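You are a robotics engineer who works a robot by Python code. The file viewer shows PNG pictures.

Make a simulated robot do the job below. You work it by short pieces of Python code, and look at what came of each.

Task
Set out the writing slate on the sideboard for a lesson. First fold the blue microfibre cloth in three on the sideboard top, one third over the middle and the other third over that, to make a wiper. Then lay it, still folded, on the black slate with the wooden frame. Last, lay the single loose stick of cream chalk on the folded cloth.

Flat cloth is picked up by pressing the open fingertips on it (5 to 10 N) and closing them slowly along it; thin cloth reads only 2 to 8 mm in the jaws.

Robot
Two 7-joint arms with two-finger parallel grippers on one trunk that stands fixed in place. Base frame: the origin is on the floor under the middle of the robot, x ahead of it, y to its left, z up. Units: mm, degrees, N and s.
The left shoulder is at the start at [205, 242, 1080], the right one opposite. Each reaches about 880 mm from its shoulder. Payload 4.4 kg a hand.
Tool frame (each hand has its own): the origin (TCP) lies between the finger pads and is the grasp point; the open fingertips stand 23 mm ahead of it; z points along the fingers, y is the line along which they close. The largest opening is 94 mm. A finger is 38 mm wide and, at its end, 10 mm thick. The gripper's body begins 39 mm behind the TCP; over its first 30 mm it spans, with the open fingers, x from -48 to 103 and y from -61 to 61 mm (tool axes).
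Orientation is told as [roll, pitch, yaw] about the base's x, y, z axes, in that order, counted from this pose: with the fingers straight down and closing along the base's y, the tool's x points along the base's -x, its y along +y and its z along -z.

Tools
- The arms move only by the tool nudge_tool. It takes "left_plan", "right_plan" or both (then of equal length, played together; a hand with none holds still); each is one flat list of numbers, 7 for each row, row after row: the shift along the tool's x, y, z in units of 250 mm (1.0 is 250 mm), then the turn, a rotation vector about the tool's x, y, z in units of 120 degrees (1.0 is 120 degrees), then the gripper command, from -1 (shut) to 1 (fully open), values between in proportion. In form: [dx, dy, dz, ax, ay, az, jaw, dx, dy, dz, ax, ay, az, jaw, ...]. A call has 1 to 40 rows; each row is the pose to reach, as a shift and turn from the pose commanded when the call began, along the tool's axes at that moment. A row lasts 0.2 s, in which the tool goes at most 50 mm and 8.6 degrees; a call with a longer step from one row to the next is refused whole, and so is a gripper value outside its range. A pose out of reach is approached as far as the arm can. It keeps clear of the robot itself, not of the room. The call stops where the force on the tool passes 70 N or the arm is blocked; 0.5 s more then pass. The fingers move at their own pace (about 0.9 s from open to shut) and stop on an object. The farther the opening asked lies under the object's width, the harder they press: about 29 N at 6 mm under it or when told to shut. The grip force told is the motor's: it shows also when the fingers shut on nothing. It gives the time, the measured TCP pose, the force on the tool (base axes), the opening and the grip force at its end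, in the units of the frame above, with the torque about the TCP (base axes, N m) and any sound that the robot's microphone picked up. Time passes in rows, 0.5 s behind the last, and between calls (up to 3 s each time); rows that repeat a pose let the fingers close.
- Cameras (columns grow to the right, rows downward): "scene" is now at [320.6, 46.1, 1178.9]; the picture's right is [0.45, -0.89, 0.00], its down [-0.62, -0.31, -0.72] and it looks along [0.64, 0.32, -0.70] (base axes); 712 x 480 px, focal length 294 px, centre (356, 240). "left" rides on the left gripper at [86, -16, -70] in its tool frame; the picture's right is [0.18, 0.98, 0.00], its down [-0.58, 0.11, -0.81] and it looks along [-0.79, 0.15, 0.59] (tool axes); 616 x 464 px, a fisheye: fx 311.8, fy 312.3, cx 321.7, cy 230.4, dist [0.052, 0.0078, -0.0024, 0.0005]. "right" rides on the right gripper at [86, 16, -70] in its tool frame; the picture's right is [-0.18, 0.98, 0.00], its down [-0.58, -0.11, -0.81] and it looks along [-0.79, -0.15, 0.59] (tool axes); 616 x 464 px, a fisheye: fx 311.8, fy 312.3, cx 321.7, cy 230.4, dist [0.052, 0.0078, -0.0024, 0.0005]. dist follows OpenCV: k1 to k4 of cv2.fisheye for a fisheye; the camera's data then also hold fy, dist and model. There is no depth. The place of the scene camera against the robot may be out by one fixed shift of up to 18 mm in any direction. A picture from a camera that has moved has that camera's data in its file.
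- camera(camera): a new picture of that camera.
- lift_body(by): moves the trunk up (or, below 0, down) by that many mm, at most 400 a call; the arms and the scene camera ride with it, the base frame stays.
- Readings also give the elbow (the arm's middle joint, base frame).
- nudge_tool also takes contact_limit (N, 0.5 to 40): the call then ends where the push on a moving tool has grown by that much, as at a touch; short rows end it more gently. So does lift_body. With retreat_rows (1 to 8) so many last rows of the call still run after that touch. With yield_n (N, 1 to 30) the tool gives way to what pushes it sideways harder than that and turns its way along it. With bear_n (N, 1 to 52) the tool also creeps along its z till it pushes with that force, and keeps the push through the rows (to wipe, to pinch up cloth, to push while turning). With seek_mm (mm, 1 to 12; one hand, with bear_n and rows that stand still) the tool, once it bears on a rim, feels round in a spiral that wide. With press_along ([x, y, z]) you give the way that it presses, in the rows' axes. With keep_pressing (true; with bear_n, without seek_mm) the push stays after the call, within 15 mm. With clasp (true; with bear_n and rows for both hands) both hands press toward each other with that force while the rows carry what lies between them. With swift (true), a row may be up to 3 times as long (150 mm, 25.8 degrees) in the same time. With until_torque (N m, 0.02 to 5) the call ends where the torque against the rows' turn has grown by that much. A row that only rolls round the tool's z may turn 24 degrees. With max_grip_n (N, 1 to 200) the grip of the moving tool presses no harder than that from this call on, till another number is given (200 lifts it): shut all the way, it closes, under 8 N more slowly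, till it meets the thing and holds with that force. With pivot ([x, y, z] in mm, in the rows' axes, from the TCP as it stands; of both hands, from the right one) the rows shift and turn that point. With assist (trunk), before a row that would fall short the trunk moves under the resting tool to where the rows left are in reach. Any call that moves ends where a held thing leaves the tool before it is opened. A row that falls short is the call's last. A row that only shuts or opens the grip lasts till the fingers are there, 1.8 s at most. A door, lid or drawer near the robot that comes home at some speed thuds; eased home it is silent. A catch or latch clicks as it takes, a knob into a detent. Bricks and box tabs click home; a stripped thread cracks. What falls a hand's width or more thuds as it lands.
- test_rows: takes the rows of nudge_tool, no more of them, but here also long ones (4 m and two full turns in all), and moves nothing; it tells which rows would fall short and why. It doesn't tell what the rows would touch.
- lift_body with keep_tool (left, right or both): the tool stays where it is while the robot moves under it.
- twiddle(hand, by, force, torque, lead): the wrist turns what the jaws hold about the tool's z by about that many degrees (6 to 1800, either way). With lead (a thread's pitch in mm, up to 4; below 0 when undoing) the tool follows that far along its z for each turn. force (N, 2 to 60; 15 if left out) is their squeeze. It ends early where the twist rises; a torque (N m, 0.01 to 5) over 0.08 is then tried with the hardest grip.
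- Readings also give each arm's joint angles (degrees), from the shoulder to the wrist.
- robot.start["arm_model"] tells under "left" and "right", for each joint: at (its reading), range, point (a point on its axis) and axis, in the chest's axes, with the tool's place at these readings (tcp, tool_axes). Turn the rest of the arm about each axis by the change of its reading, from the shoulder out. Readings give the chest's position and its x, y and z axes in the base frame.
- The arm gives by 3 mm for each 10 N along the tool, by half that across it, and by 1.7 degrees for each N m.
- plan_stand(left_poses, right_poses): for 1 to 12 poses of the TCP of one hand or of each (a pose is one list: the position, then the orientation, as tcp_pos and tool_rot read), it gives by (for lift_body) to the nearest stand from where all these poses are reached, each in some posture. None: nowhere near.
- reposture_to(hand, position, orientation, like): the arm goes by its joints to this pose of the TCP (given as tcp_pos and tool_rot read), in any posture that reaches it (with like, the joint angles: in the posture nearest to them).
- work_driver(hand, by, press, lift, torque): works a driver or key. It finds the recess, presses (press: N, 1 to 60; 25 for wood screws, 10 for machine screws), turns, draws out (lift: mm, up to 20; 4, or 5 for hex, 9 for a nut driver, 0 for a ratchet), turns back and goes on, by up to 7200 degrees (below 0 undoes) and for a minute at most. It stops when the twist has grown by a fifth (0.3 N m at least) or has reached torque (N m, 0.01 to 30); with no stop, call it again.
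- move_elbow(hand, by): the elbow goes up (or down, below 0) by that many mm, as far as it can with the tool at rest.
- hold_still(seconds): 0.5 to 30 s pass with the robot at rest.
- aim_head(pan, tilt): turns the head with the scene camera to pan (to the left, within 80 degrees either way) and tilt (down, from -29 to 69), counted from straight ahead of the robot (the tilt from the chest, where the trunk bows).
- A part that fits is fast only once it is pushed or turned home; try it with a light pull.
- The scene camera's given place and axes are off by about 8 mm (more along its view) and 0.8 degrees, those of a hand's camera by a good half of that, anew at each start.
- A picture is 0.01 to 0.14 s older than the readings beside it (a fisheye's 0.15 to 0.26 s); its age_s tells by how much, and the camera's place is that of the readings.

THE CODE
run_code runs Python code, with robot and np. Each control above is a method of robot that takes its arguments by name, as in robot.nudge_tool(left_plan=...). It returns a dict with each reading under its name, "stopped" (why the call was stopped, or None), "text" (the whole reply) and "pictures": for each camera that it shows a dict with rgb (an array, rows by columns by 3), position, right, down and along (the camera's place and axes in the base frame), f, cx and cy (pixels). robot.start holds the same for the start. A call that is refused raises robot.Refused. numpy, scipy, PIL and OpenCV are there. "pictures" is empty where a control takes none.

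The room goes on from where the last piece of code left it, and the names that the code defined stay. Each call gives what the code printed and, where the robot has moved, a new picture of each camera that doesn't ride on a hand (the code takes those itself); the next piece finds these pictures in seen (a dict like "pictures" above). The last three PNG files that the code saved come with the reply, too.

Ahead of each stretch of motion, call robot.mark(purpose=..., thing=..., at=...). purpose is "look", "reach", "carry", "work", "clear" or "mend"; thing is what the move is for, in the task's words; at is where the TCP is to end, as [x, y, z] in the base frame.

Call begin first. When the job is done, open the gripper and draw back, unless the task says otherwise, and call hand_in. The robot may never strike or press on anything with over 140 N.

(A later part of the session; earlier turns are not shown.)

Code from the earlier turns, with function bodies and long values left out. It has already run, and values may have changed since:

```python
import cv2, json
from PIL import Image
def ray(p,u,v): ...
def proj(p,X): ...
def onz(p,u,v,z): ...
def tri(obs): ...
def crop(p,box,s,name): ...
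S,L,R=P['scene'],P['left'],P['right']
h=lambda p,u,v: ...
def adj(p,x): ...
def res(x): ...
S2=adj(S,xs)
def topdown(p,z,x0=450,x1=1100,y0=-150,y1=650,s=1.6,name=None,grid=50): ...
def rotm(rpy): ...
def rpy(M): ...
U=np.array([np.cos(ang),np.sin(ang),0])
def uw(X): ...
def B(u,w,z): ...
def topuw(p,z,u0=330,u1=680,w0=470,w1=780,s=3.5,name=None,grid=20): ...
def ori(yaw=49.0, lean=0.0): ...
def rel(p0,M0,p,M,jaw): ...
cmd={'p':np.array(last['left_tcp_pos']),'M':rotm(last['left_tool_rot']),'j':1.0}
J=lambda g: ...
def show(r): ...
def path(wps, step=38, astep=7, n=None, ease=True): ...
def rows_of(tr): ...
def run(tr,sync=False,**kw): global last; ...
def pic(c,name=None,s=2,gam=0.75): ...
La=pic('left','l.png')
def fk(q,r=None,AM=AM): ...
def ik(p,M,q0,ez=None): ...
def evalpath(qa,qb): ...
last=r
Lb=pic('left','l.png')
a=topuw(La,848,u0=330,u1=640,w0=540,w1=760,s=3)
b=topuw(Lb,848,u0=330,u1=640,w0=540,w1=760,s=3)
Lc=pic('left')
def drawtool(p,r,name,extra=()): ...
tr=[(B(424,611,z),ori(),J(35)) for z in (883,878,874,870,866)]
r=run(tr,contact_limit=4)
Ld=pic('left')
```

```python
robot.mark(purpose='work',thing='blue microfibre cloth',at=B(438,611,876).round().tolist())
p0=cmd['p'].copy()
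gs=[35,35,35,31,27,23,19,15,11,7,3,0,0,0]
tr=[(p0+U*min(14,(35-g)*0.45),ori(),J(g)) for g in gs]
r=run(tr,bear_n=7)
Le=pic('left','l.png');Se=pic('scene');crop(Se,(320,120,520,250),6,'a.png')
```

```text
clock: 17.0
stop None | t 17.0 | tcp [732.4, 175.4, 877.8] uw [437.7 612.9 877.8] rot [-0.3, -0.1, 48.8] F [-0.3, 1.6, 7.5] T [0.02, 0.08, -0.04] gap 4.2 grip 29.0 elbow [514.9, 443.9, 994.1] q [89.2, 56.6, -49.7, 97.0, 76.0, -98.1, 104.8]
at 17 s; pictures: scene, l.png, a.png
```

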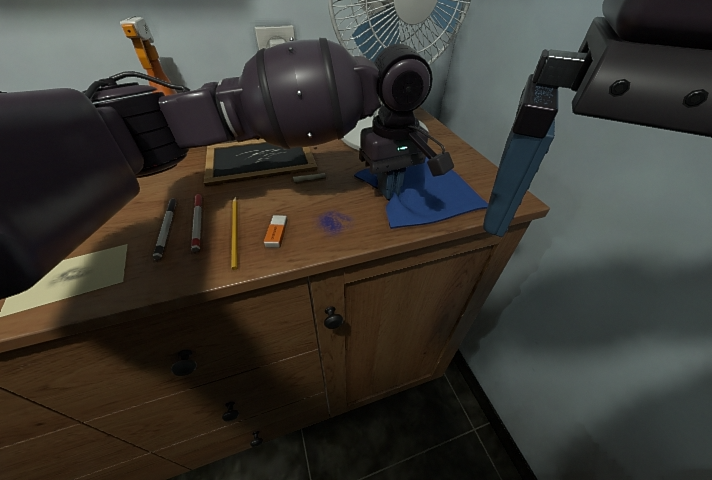

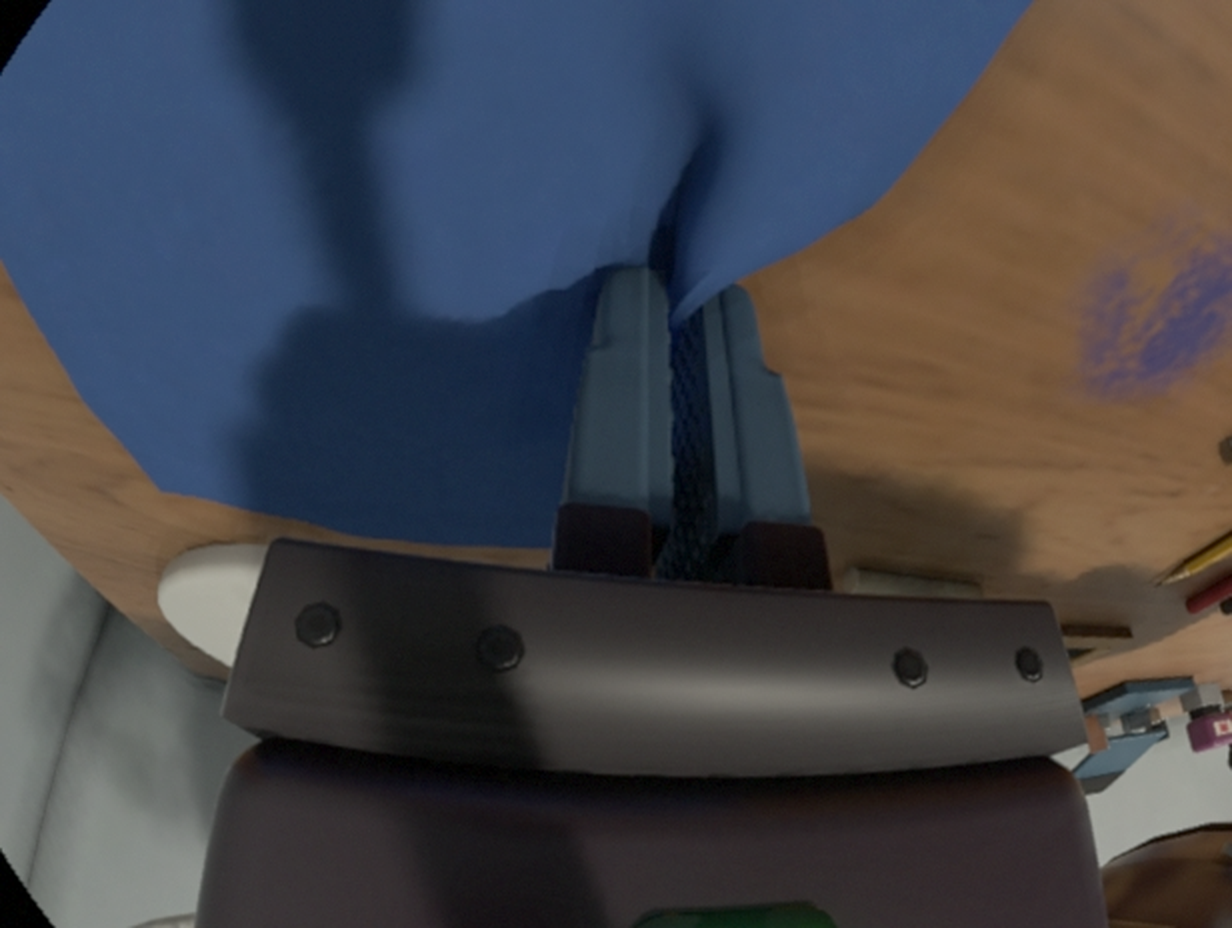

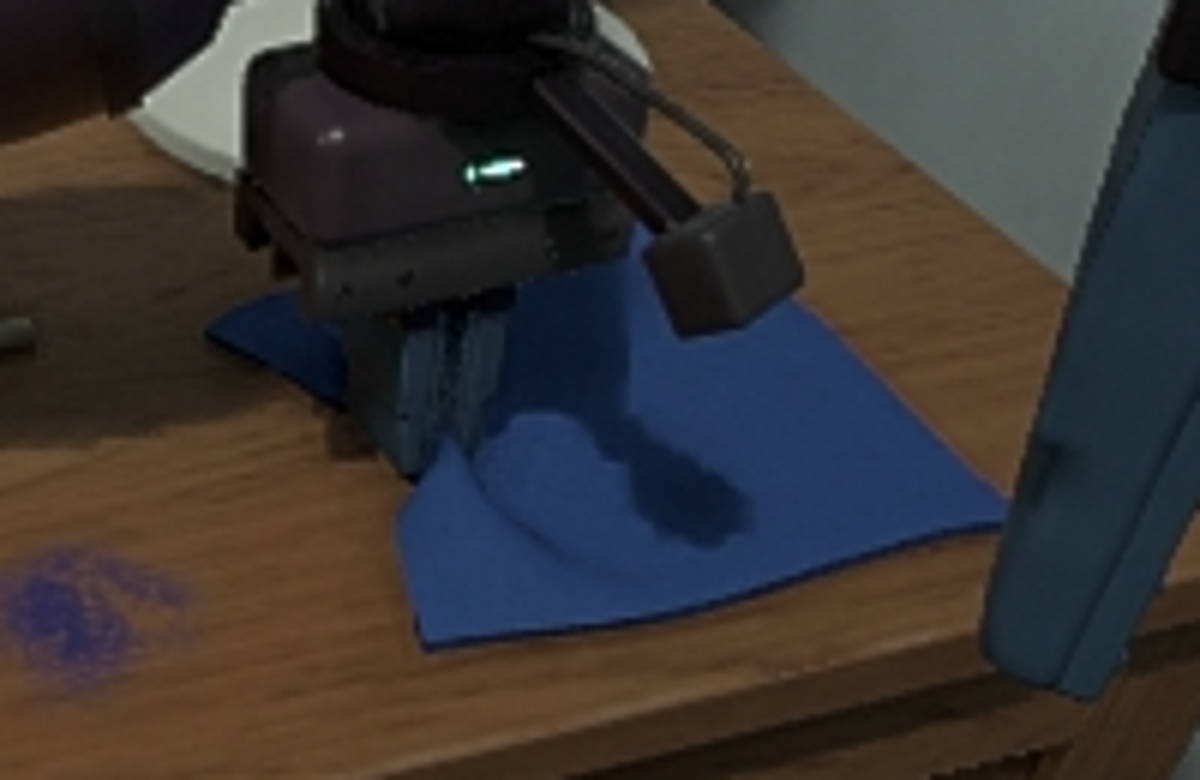

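```python
robot.mark(purpose='work',thing='blue microfibre cloth',at=B(478,611,920).round().tolist())
r=run(path([(B(446,611,900),ori(49,3),-1),(B(478,611,920),ori(49,10),-1)],n=7))
def look():
    global Lx,Sx,Rx
    Lx=pic('left','l.png');Sx=pic('scene');Rx=pic('right')
    g=lambda p:dict(p,rgb=(255*(p['rgb']/255.)**.7).astype(np.uint8))
    crop(g(Sx),(320,120,520,250),6,'a.png')
look()
```

```text
stop None | t 18.9 | tcp [761.7, 146.8, 915.6] uw [478.6 610.5 915.6] rot [9.7, -0.2, 48.9] F [-0.3, 0.7, -0.5] T [-0.04, -0.02, 0.03] gap 4.1 grip 29.0 elbow [556.4, 392.7, 1047.2] q [103.2, 51.6, -60.7, 84.3, 84.3, -104.9, 103.7]
at 20 s; pictures: scene, l.png, a.png
```

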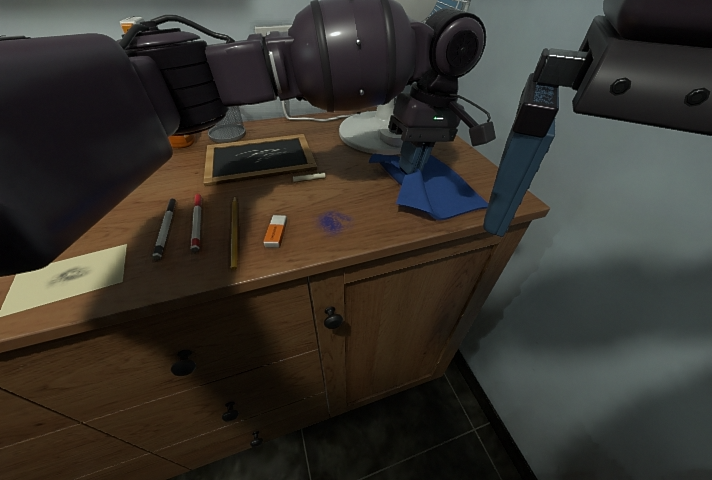

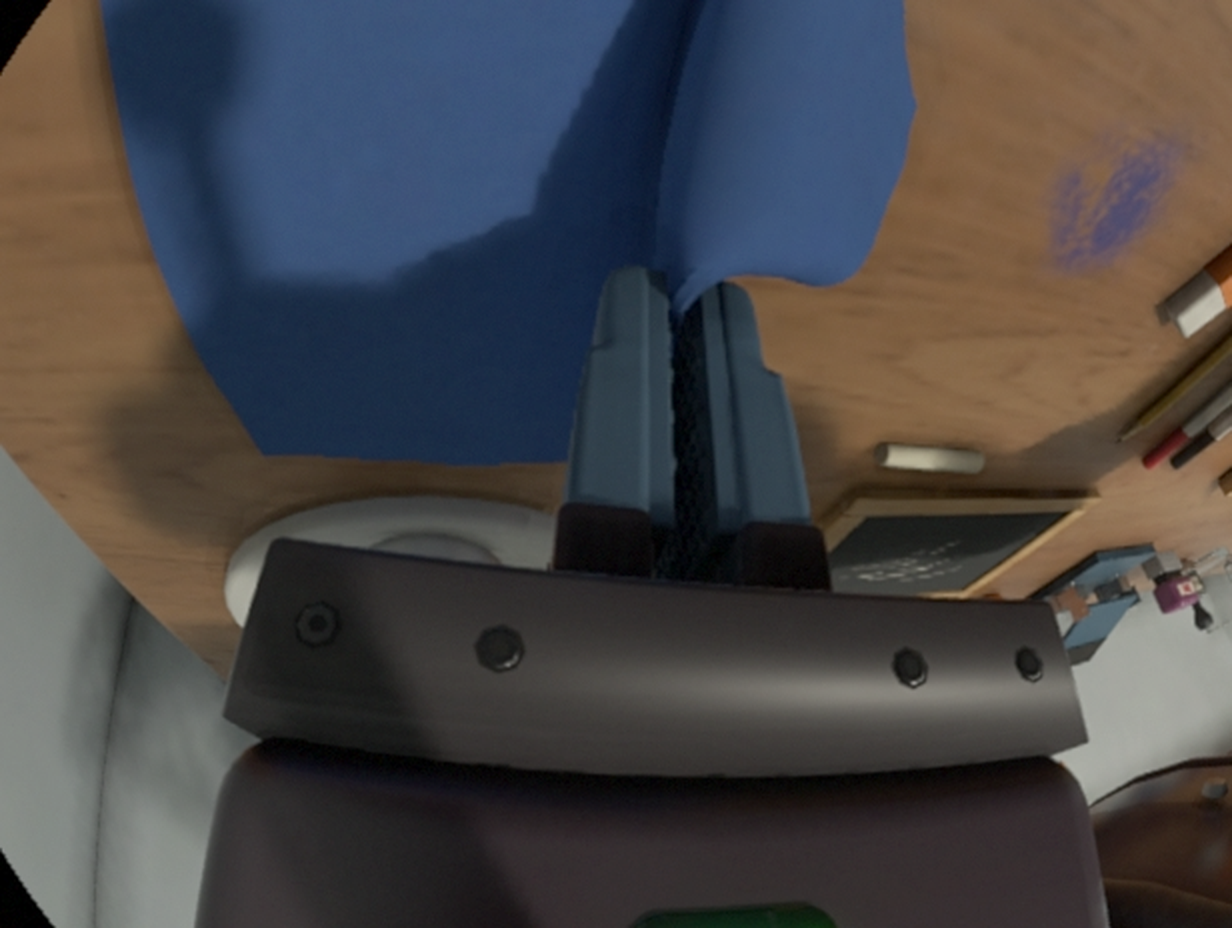

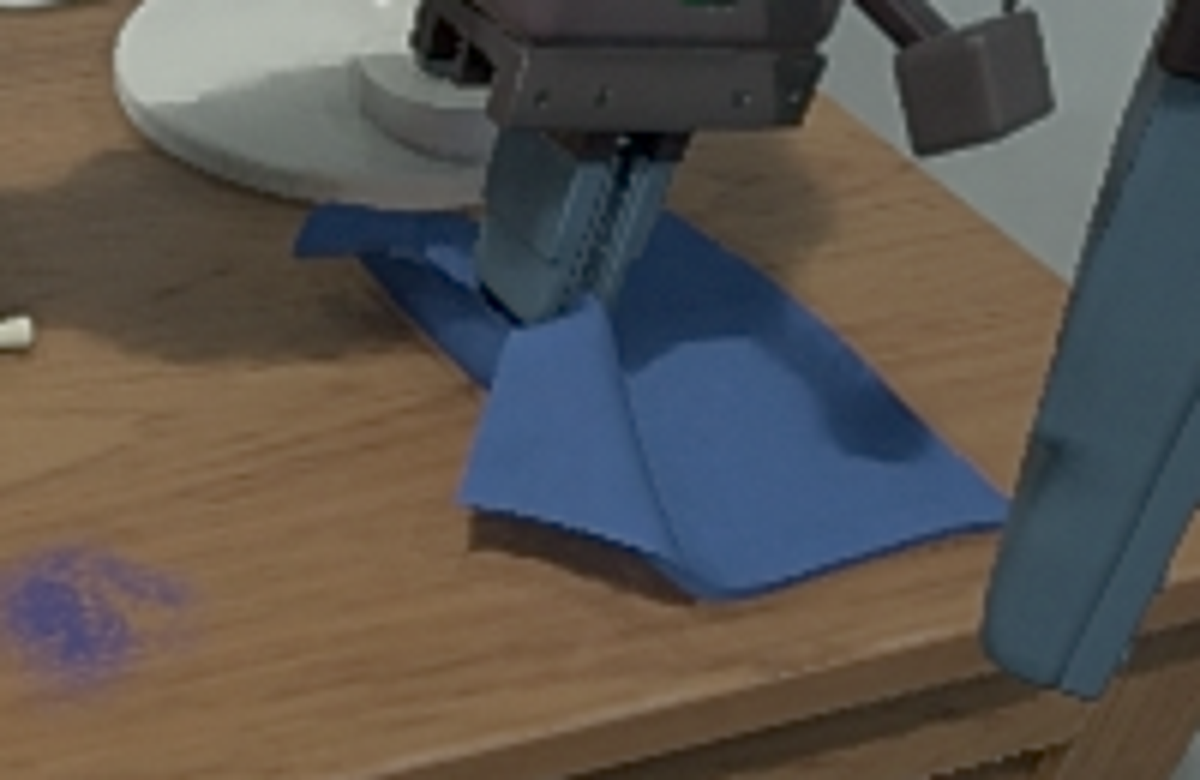

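```python
def tip(u,w,hh,lean,yaw=49):
    M=ori(yaw,lean);return B(u,w,850+hh)-23*M[:,2],M
for ln in (40,50,60):
    a=tip(495,611,36,ln)
    tr=path([(a[0],a[1],-1)],astep=5)
    print(ln,uw(a[0]),robot.test_rows(left_plan=rows_of(tr))['text'],ik(a[0],a[1],np.array(last['left_joint angles'])))
```

```text
40 [509.8 611.  903.6] every row is in reach (array([ 121.7,   34.5,  -97.8,   51.8,  106.7, -115. ,   90.1]), np.float64(0.007412742513840685), array([ 591. ,  256.5, 1108.3]))
50 [512.6 611.  900.8] every row is in reach (array([ 128.8,   23.4, -129.3,   39.5,  129.6, -115. ,   78.2]), np.float64(0.025697731561833508), array([ 587.5,  184.7, 1123.8]))
60 [514.9 611.  897.5] left hand would fall short: row 13, 14 (row 13: joint 3, 6 at its end (1 is at the shoulder); short by 5.0 mm and 4.0 degrees; no clear posture reaches the last pose from here; it does with the tool turned by [-20.0, -23.0, 0.0] degrees about the base axes; with assist the robot looks for a place from which the rows are in reach) (array([ 130.9,   17.4, -147. ,   37.7,  141.4, -115. ,   72. ]), np.float64(16.72916222041045), array([ 581.7,  152.2, 1123.5]))
at 20 s; pictures: scene
```

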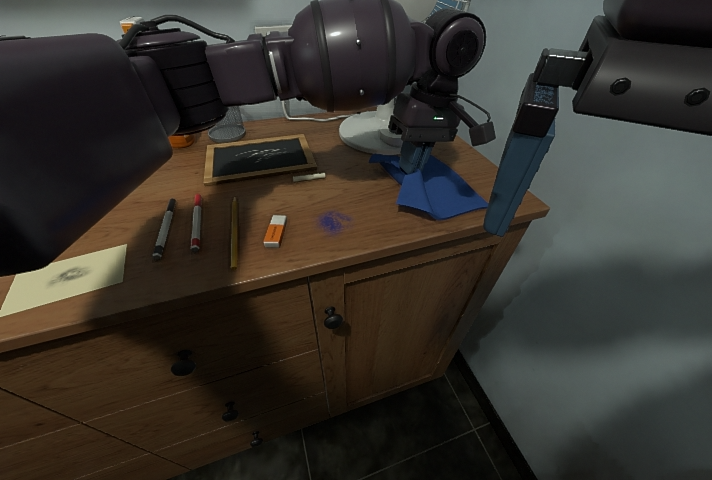

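```python
a=tip(500,611,38,45)
robot.mark(purpose='work',thing='blue microfibre cloth',at=a[0].round().tolist())
r=run(path([(a[0],a[1],-1)],astep=6));look()
```

```text
stop None | t 22.4 | tcp [791.6, 122.1, 901.9] uw [517.3 611.5 901.9] rot [44.9, -0.5, 49.1] F [-0.1, 0.2, 0.8] T [-0.02, -0.07, -0.02] gap 4.1 grip 29.0 elbow [591.4, 214.4, 1112.2] q [124.8, 28.2, -111.2, 42.9, 115.7, -115.6, 84.1]
at 23 s; pictures: scene, l.png, a.png
```

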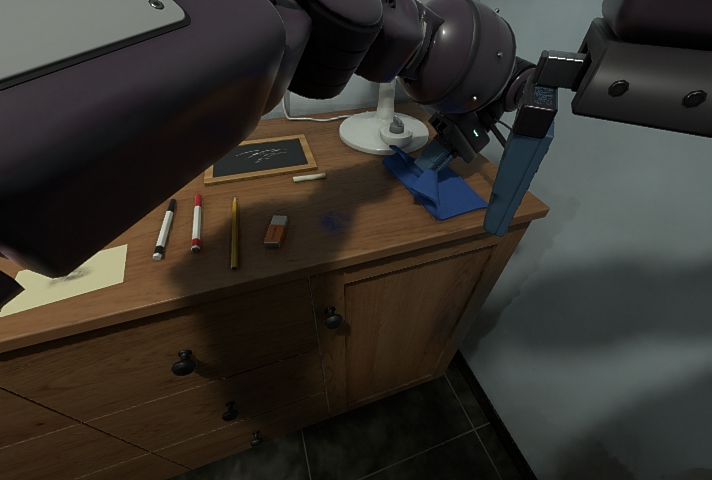

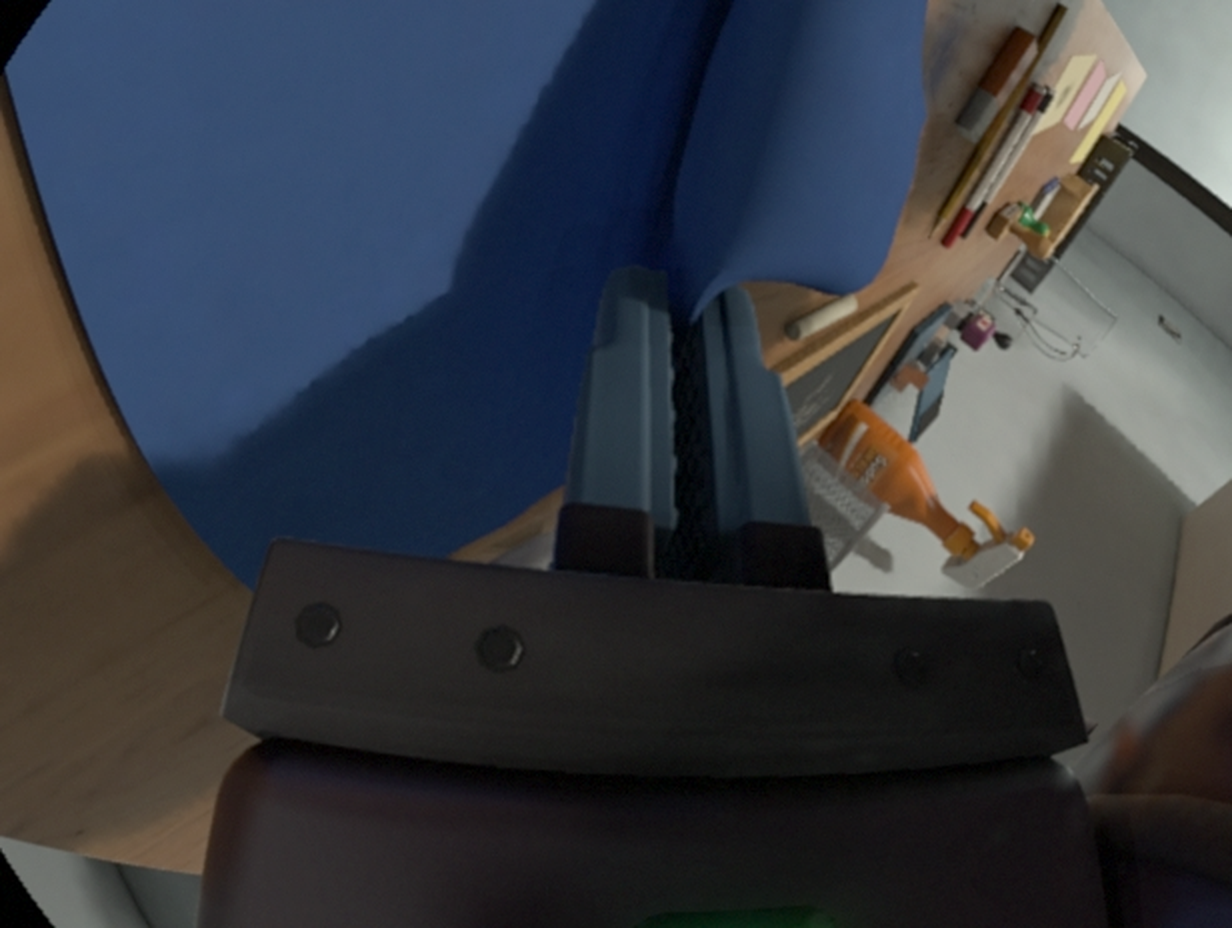

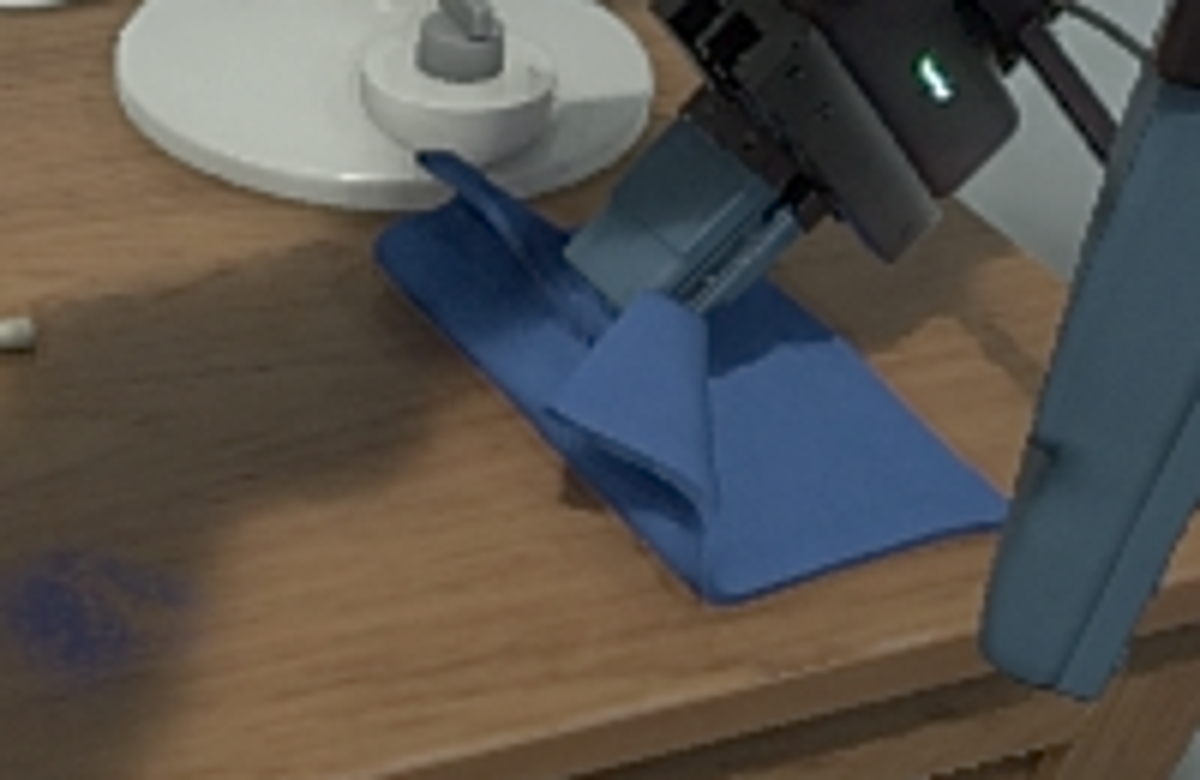

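```python
def sc(u,v,z,p=None,box=(320,120),s=6): return uw(onz(p or Sx,box[0]+u/s-.5,box[1]+v/s-.5,z))
print('NL orig',sc(466,678,851,S2),'FL orig',sc(200,313,853,S2),'FR',sc(692,210,853,S2))
print('fold near',sc(712,602,851),'fold far',sc(378,262,853), 'mid', sc(560,452,853))
for z in(870,880,890,900):print(z,'ridge near',sc(715,500,z),'corner near',sc(545,410,z),'corner far',sc(418,155,z))
print('tip',uw(proj(Sx,tip(500,592,38,45)[0]+23*ori(49,45)[:,2])[0]), (proj(Sx,B(500,592,888))[0]+.5-[320,120])*6)
Image.fromarray((255*(Rx['rgb']/255.)**.7).astype(np.uint8)).crop((330,120,560,300)).resize((1150,900),Image.BICUBIC).save('r.png')
```

```text
NL orig [404.6 513.6 851. ] FL orig [405.2 700.7 853. ] FR [594.8 699.2 853. ]
fold near [481.5 515.9 851. ] fold far [474.2 709.6 853. ] mid [476.4 589.8 853. ]
870 ridge near [490.5 534.7 870. ] corner near [468.6 589.8 870. ] corner far [505.8 744.7 870. ]
880 ridge near [481.2 524.4 880. ] corner near [460.  577.6 880. ] corner far [496.  727.2 880. ]
890 ridge near [471.9 514.  890. ] corner near [451.4 565.4 890. ] corner far [486.1 709.8 890. ]
900 ridge near [462.5 503.7 900. ] corner near [442.9 553.2 900. ] corner far [476.3 692.3 900. ]
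tip [207.5 411.9] [644.  331.1]
at 23 s; pictures: r.png
```

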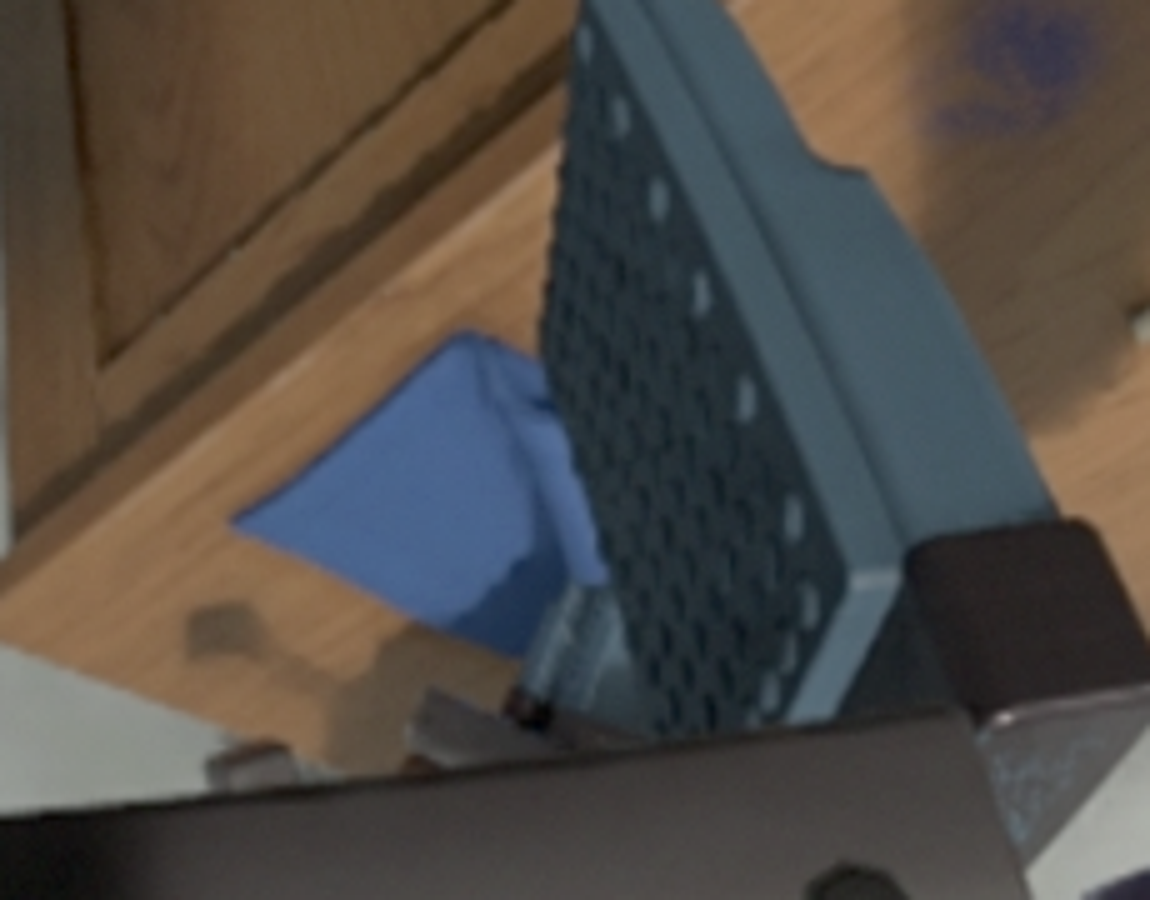

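```python
a=tip(497,611,19,45)
robot.mark(purpose='work',thing='blue microfibre cloth',at=a[0].round().tolist())
r=run(path([(a[0],a[1],-1)],n=4),contact_limit=8);look()
```

```text
stop None | t 24.0 | tcp [788.0, 123.8, 882.5] uw [513.5 610.4 882.5] rot [44.9, -0.5, 49.2] F [-0.3, 0.8, -0.9] T [-0.06, -0.06, 0.04] gap 4.1 grip 28.9 elbow [589.4, 221.9, 1105.7] q [123.4, 28.3, -110.9, 43.5, 115.0, -114.2, 84.8]
at 24 s; pictures: scene, l.png, a.png
```

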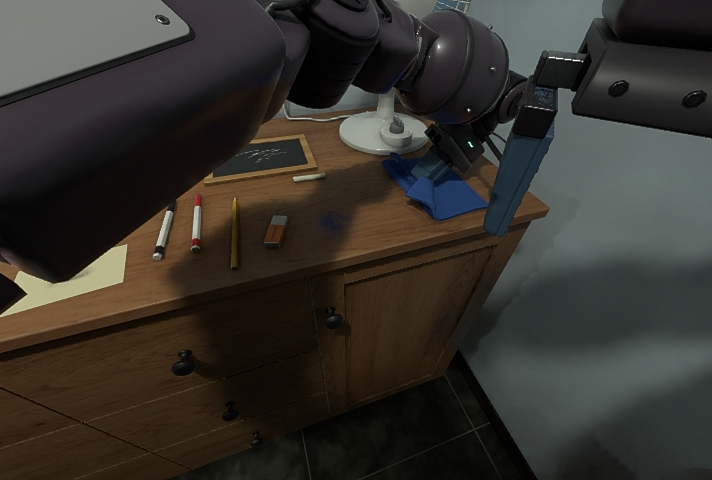

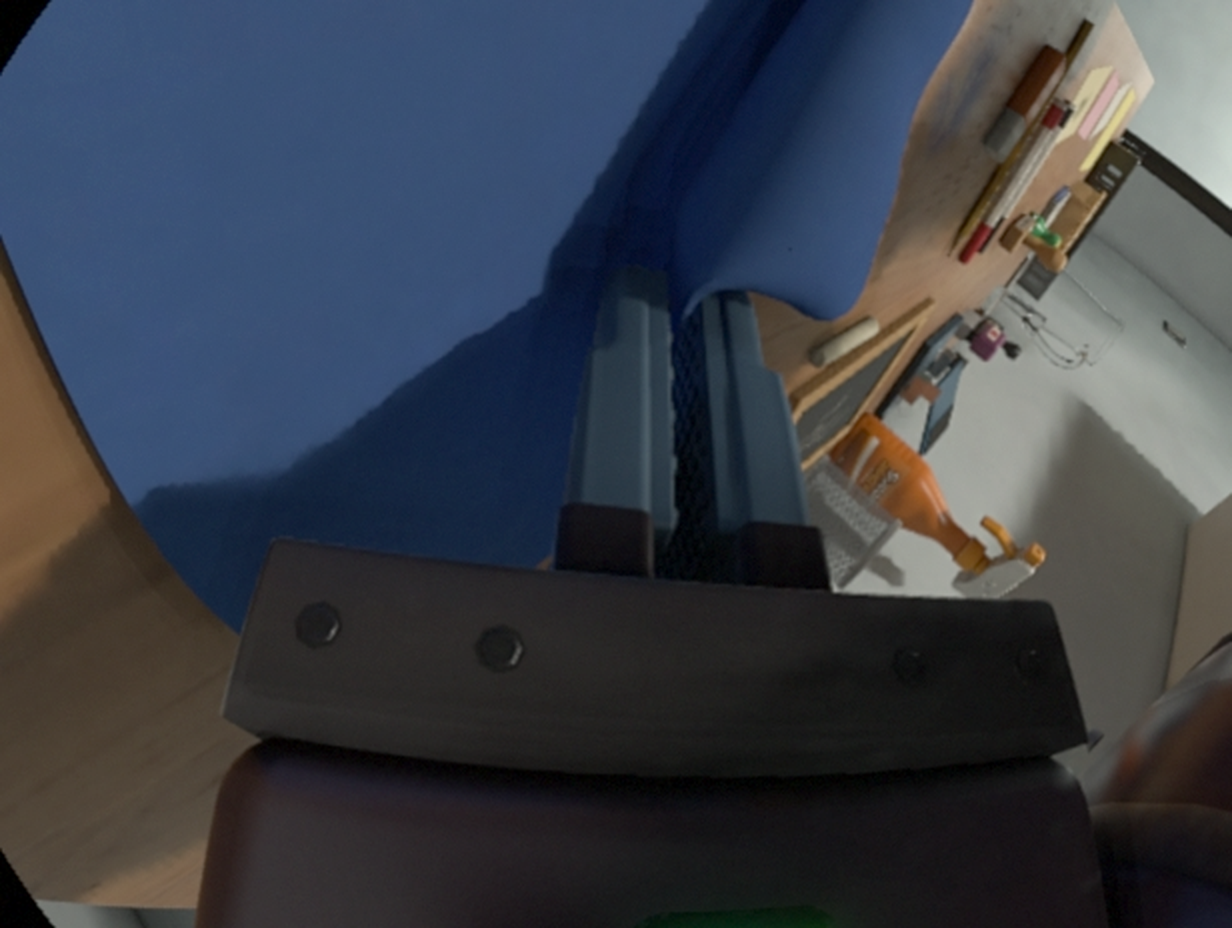

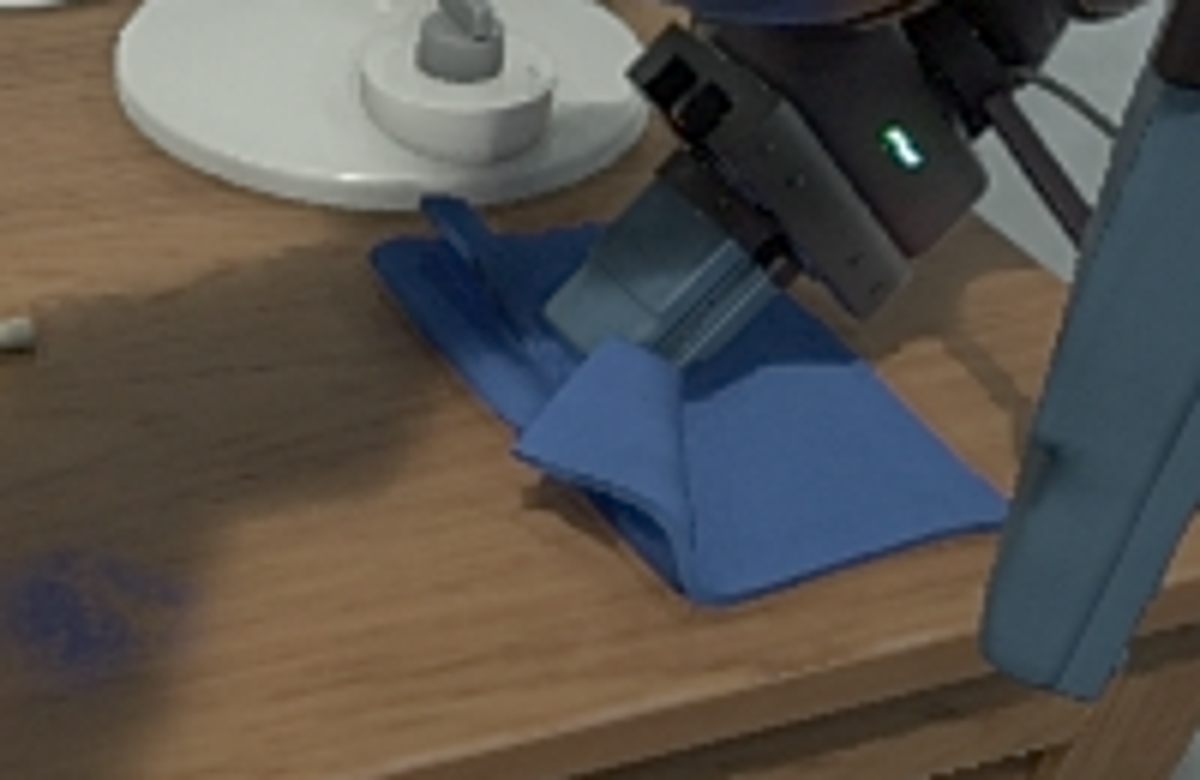

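```python
a=tip(524,609,24,45)
robot.mark(purpose='work',thing='blue microfibre cloth',at=a[0].round().tolist())
tr=path([(a[0],a[1],-1)],n=4)
t=robot.test_rows(left_plan=rows_of(tr))['text'];print(t)
if 'every row' in t:
    r=run(tr);look()
```

```text
every row is in reach
stop None | t 25.3 | tcp [808.2, 104.1, 888.5] uw [541.7 608.8 888.5] rot [44.9, -0.5, 49.2] F [-0.2, 0.5, 0.7] T [-0.09, -0.05, 0.03] gap 4.1 grip 28.9 elbow [580.0, 154.6, 1087.4] q [124.3, 18.0, -125.6, 25.9, 125.9, -115.5, 74.4]
at 25 s; pictures: scene, l.png, a.png
```

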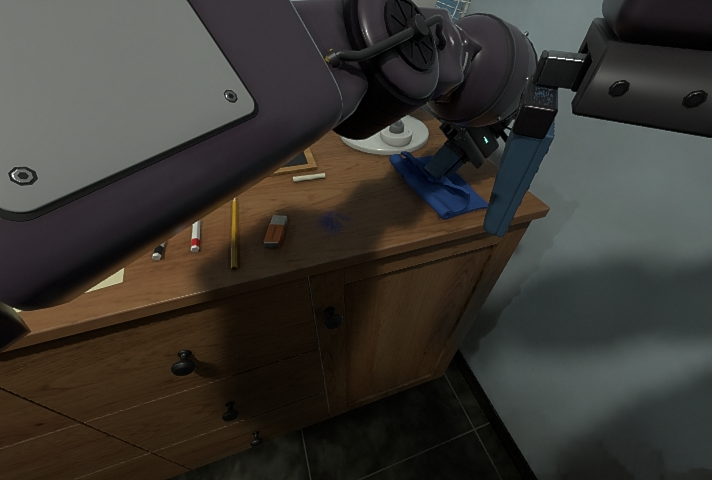

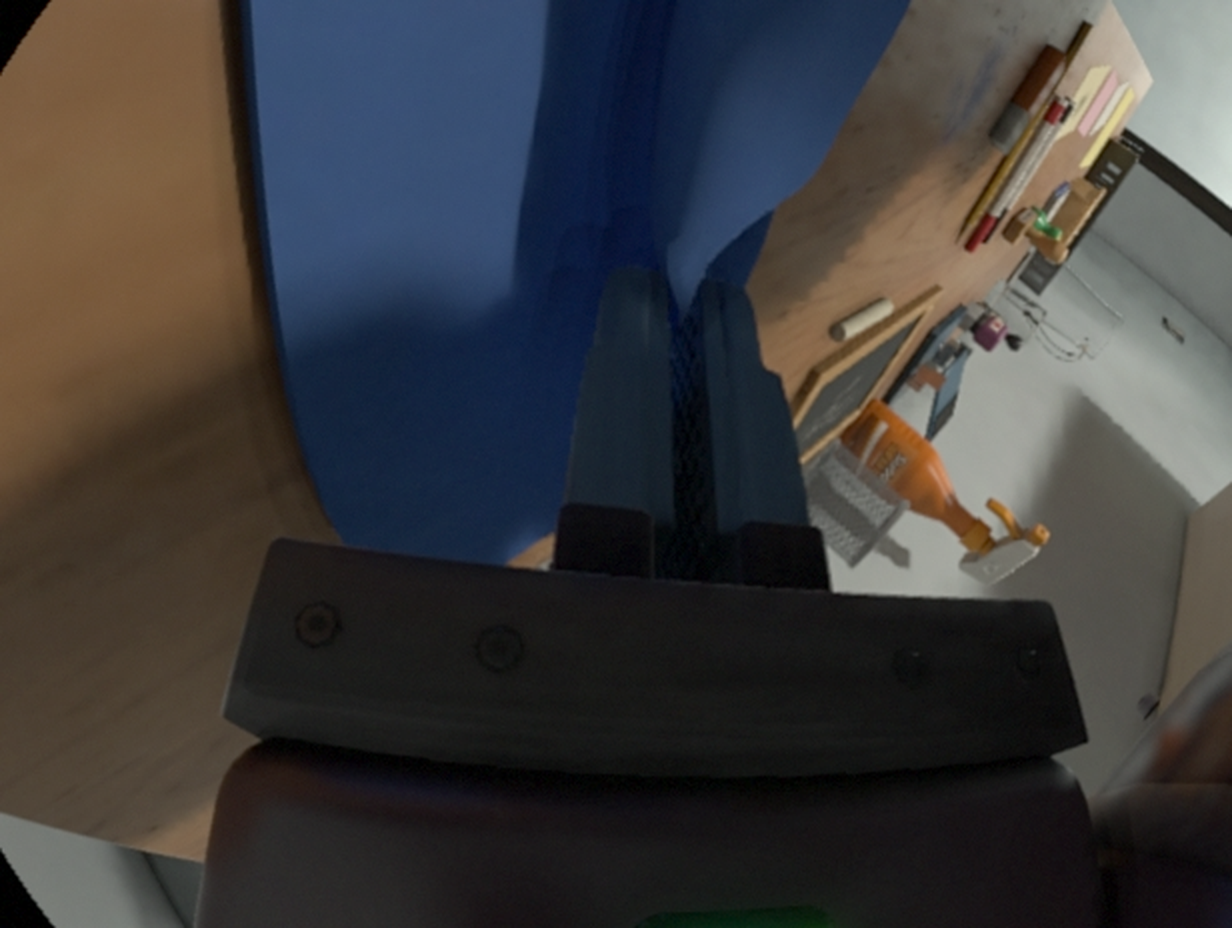

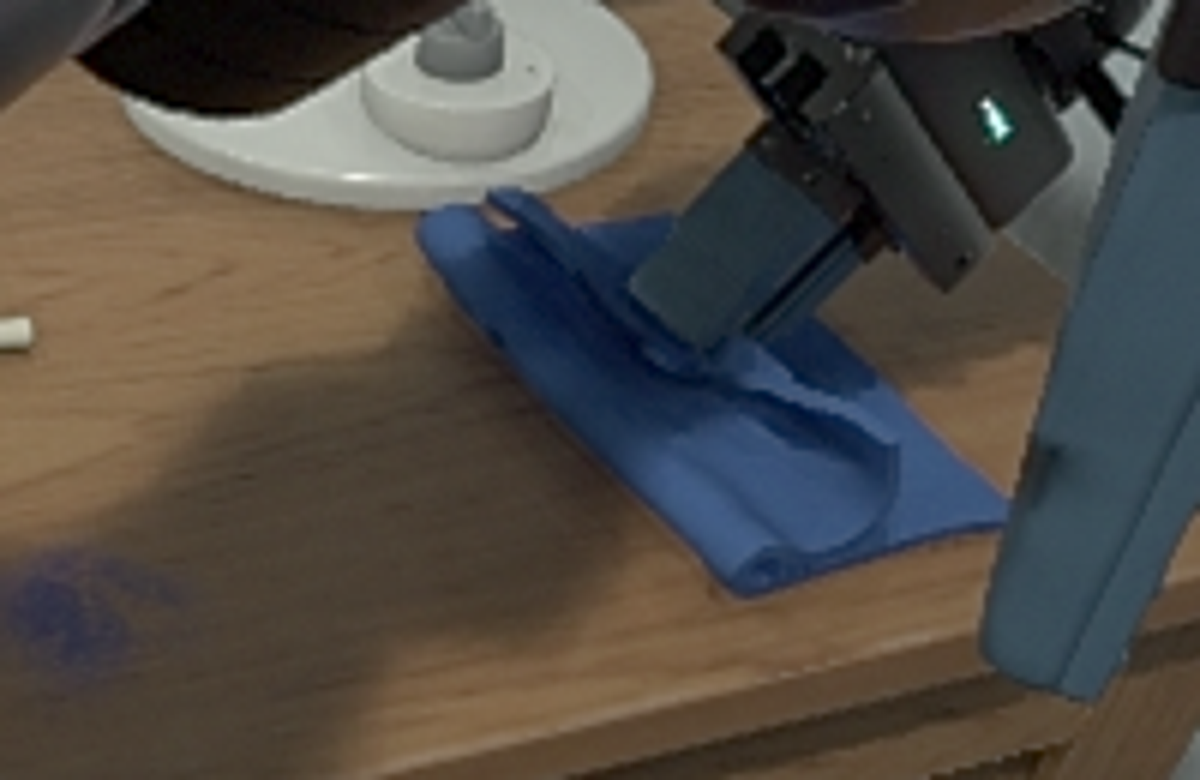

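```python
p0=cmd['p'].copy();M=cmd['M']
tr=[(p0+M[:,1]*(g-4)/2-M[:,2]*d,M,J(g)) for g,d in [(14,0),(26,1),(38,3),(48,6),(48,8)]]
robot.mark(purpose='work',thing='blue microfibre cloth',at=tr[-1][0].round().tolist())
t=robot.test_rows(left_plan=rows_of(tr))['text'];print(t)
if 'every row' in t:
    r=run(tr);look()
```

```text
every row is in reach
stop None | t 27.0 | tcp [797.8, 110.6, 908.7] uw [529.5 606.9 908.7] rot [45.0, -0.2, 49.0] F [0.2, 0.5, 0.0] T [0.02, -0.01, -0.01] gap 48.4 grip 0.0 elbow [584.0, 185.6, 1126.0] q [128.4, 23.4, -124.0, 37.6, 126.5, -113.6, 79.2]
at 27 s; pictures: scene, l.png, a.png
```

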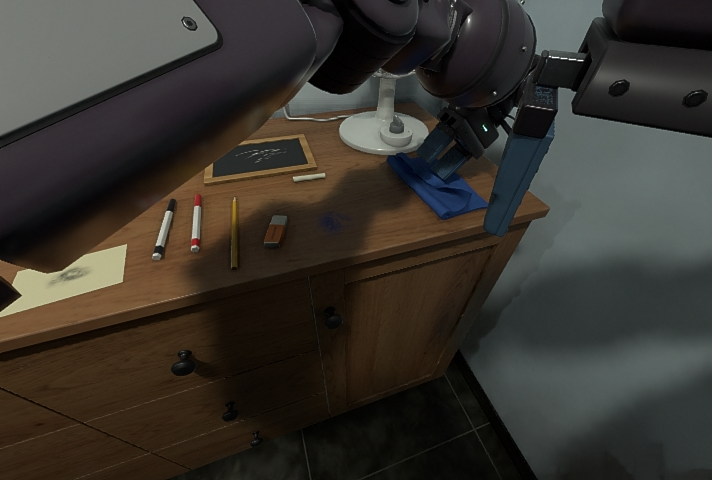

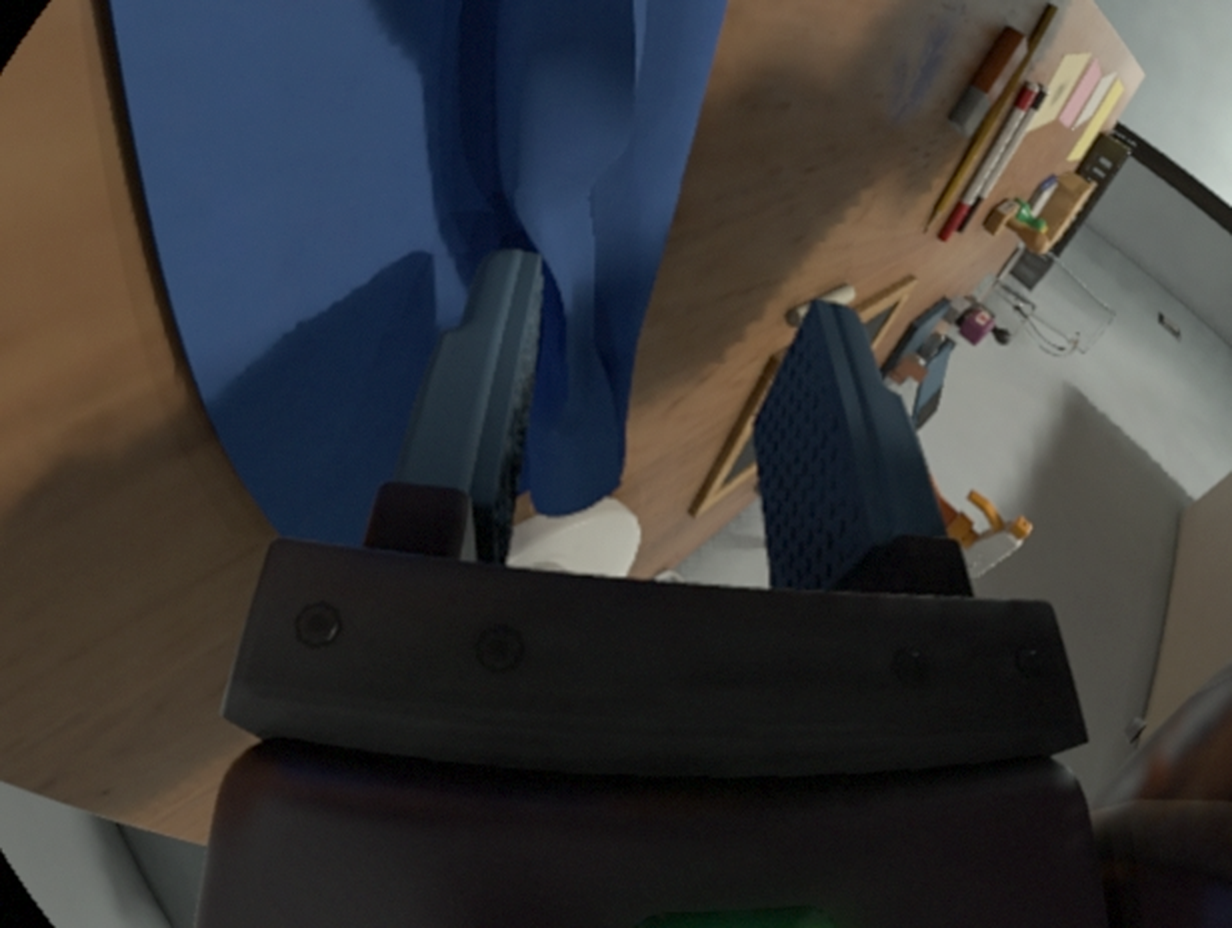

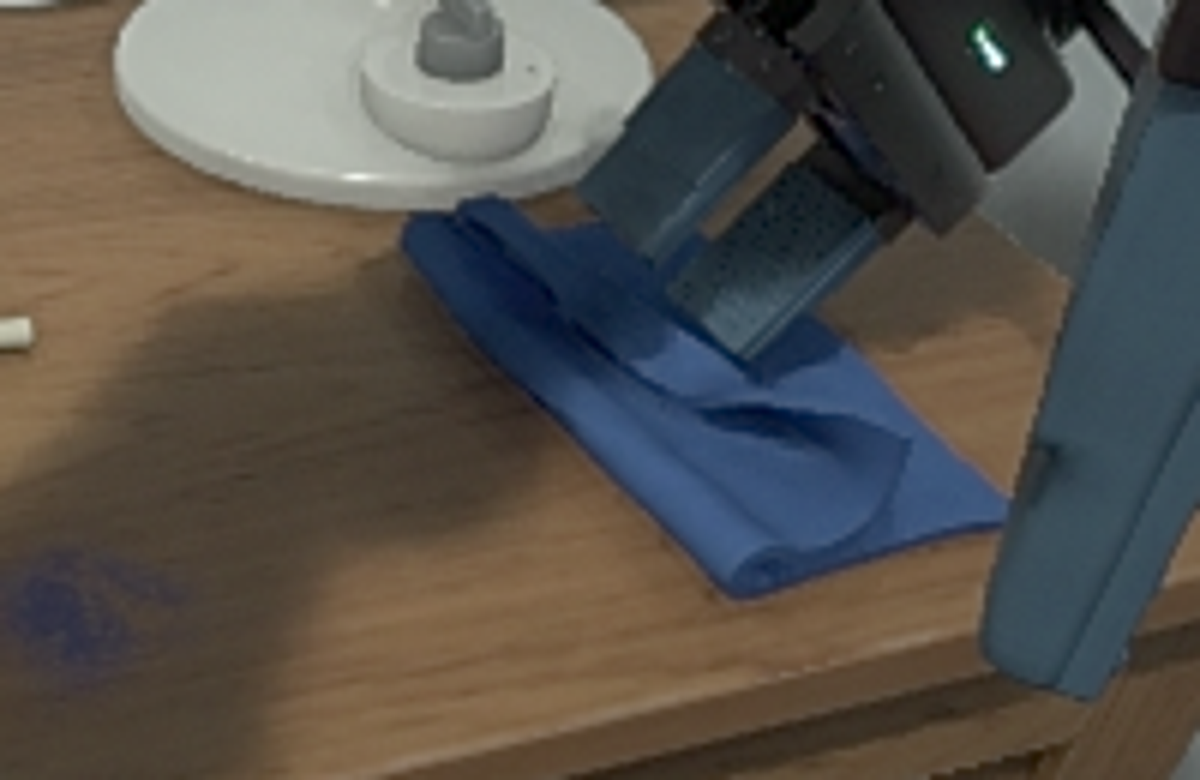

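```python
L1,S1=Lx,Sx
look()
print(np.abs(Sx['rgb'].astype(int)-S1['rgb']).max(2)[150:225,380:490].mean())
def stack(c,n=6):
    ps=[pic(c) for _ in range(n)];p=dict(ps[0]);p['rgb']=np.mean([q['rgb'] for q in ps],0);return p
def enh(p,box,s,name,gain=1.0,gam=.6):
    a=p['rgb'][box[1]:box[3],box[0]:box[2]].astype(np.float32)/255
    a=np.clip(a*gain,0,1)**gam
    a=cv2.resize(a,None,fx=s,fy=s,interpolation=cv2.INTER_CUBIC)
    Image.fromarray((np.clip(a,0,1)*255).astype(np.uint8)).save(name)
Sx=stack('scene');enh(Sx,(370,130,500,230),10,'a.png',1.6,.8)
Lx=stack('left');enh(Lx,(150,0,450,290),4,'l.png',1.6,.8)
Rx=stack('right');enh(Rx,(360,160,480,270),9,'r.png',1.6,.8)
```

```text
1.258909090909091
at 27 s; pictures: a.png, l.png, r.png
```

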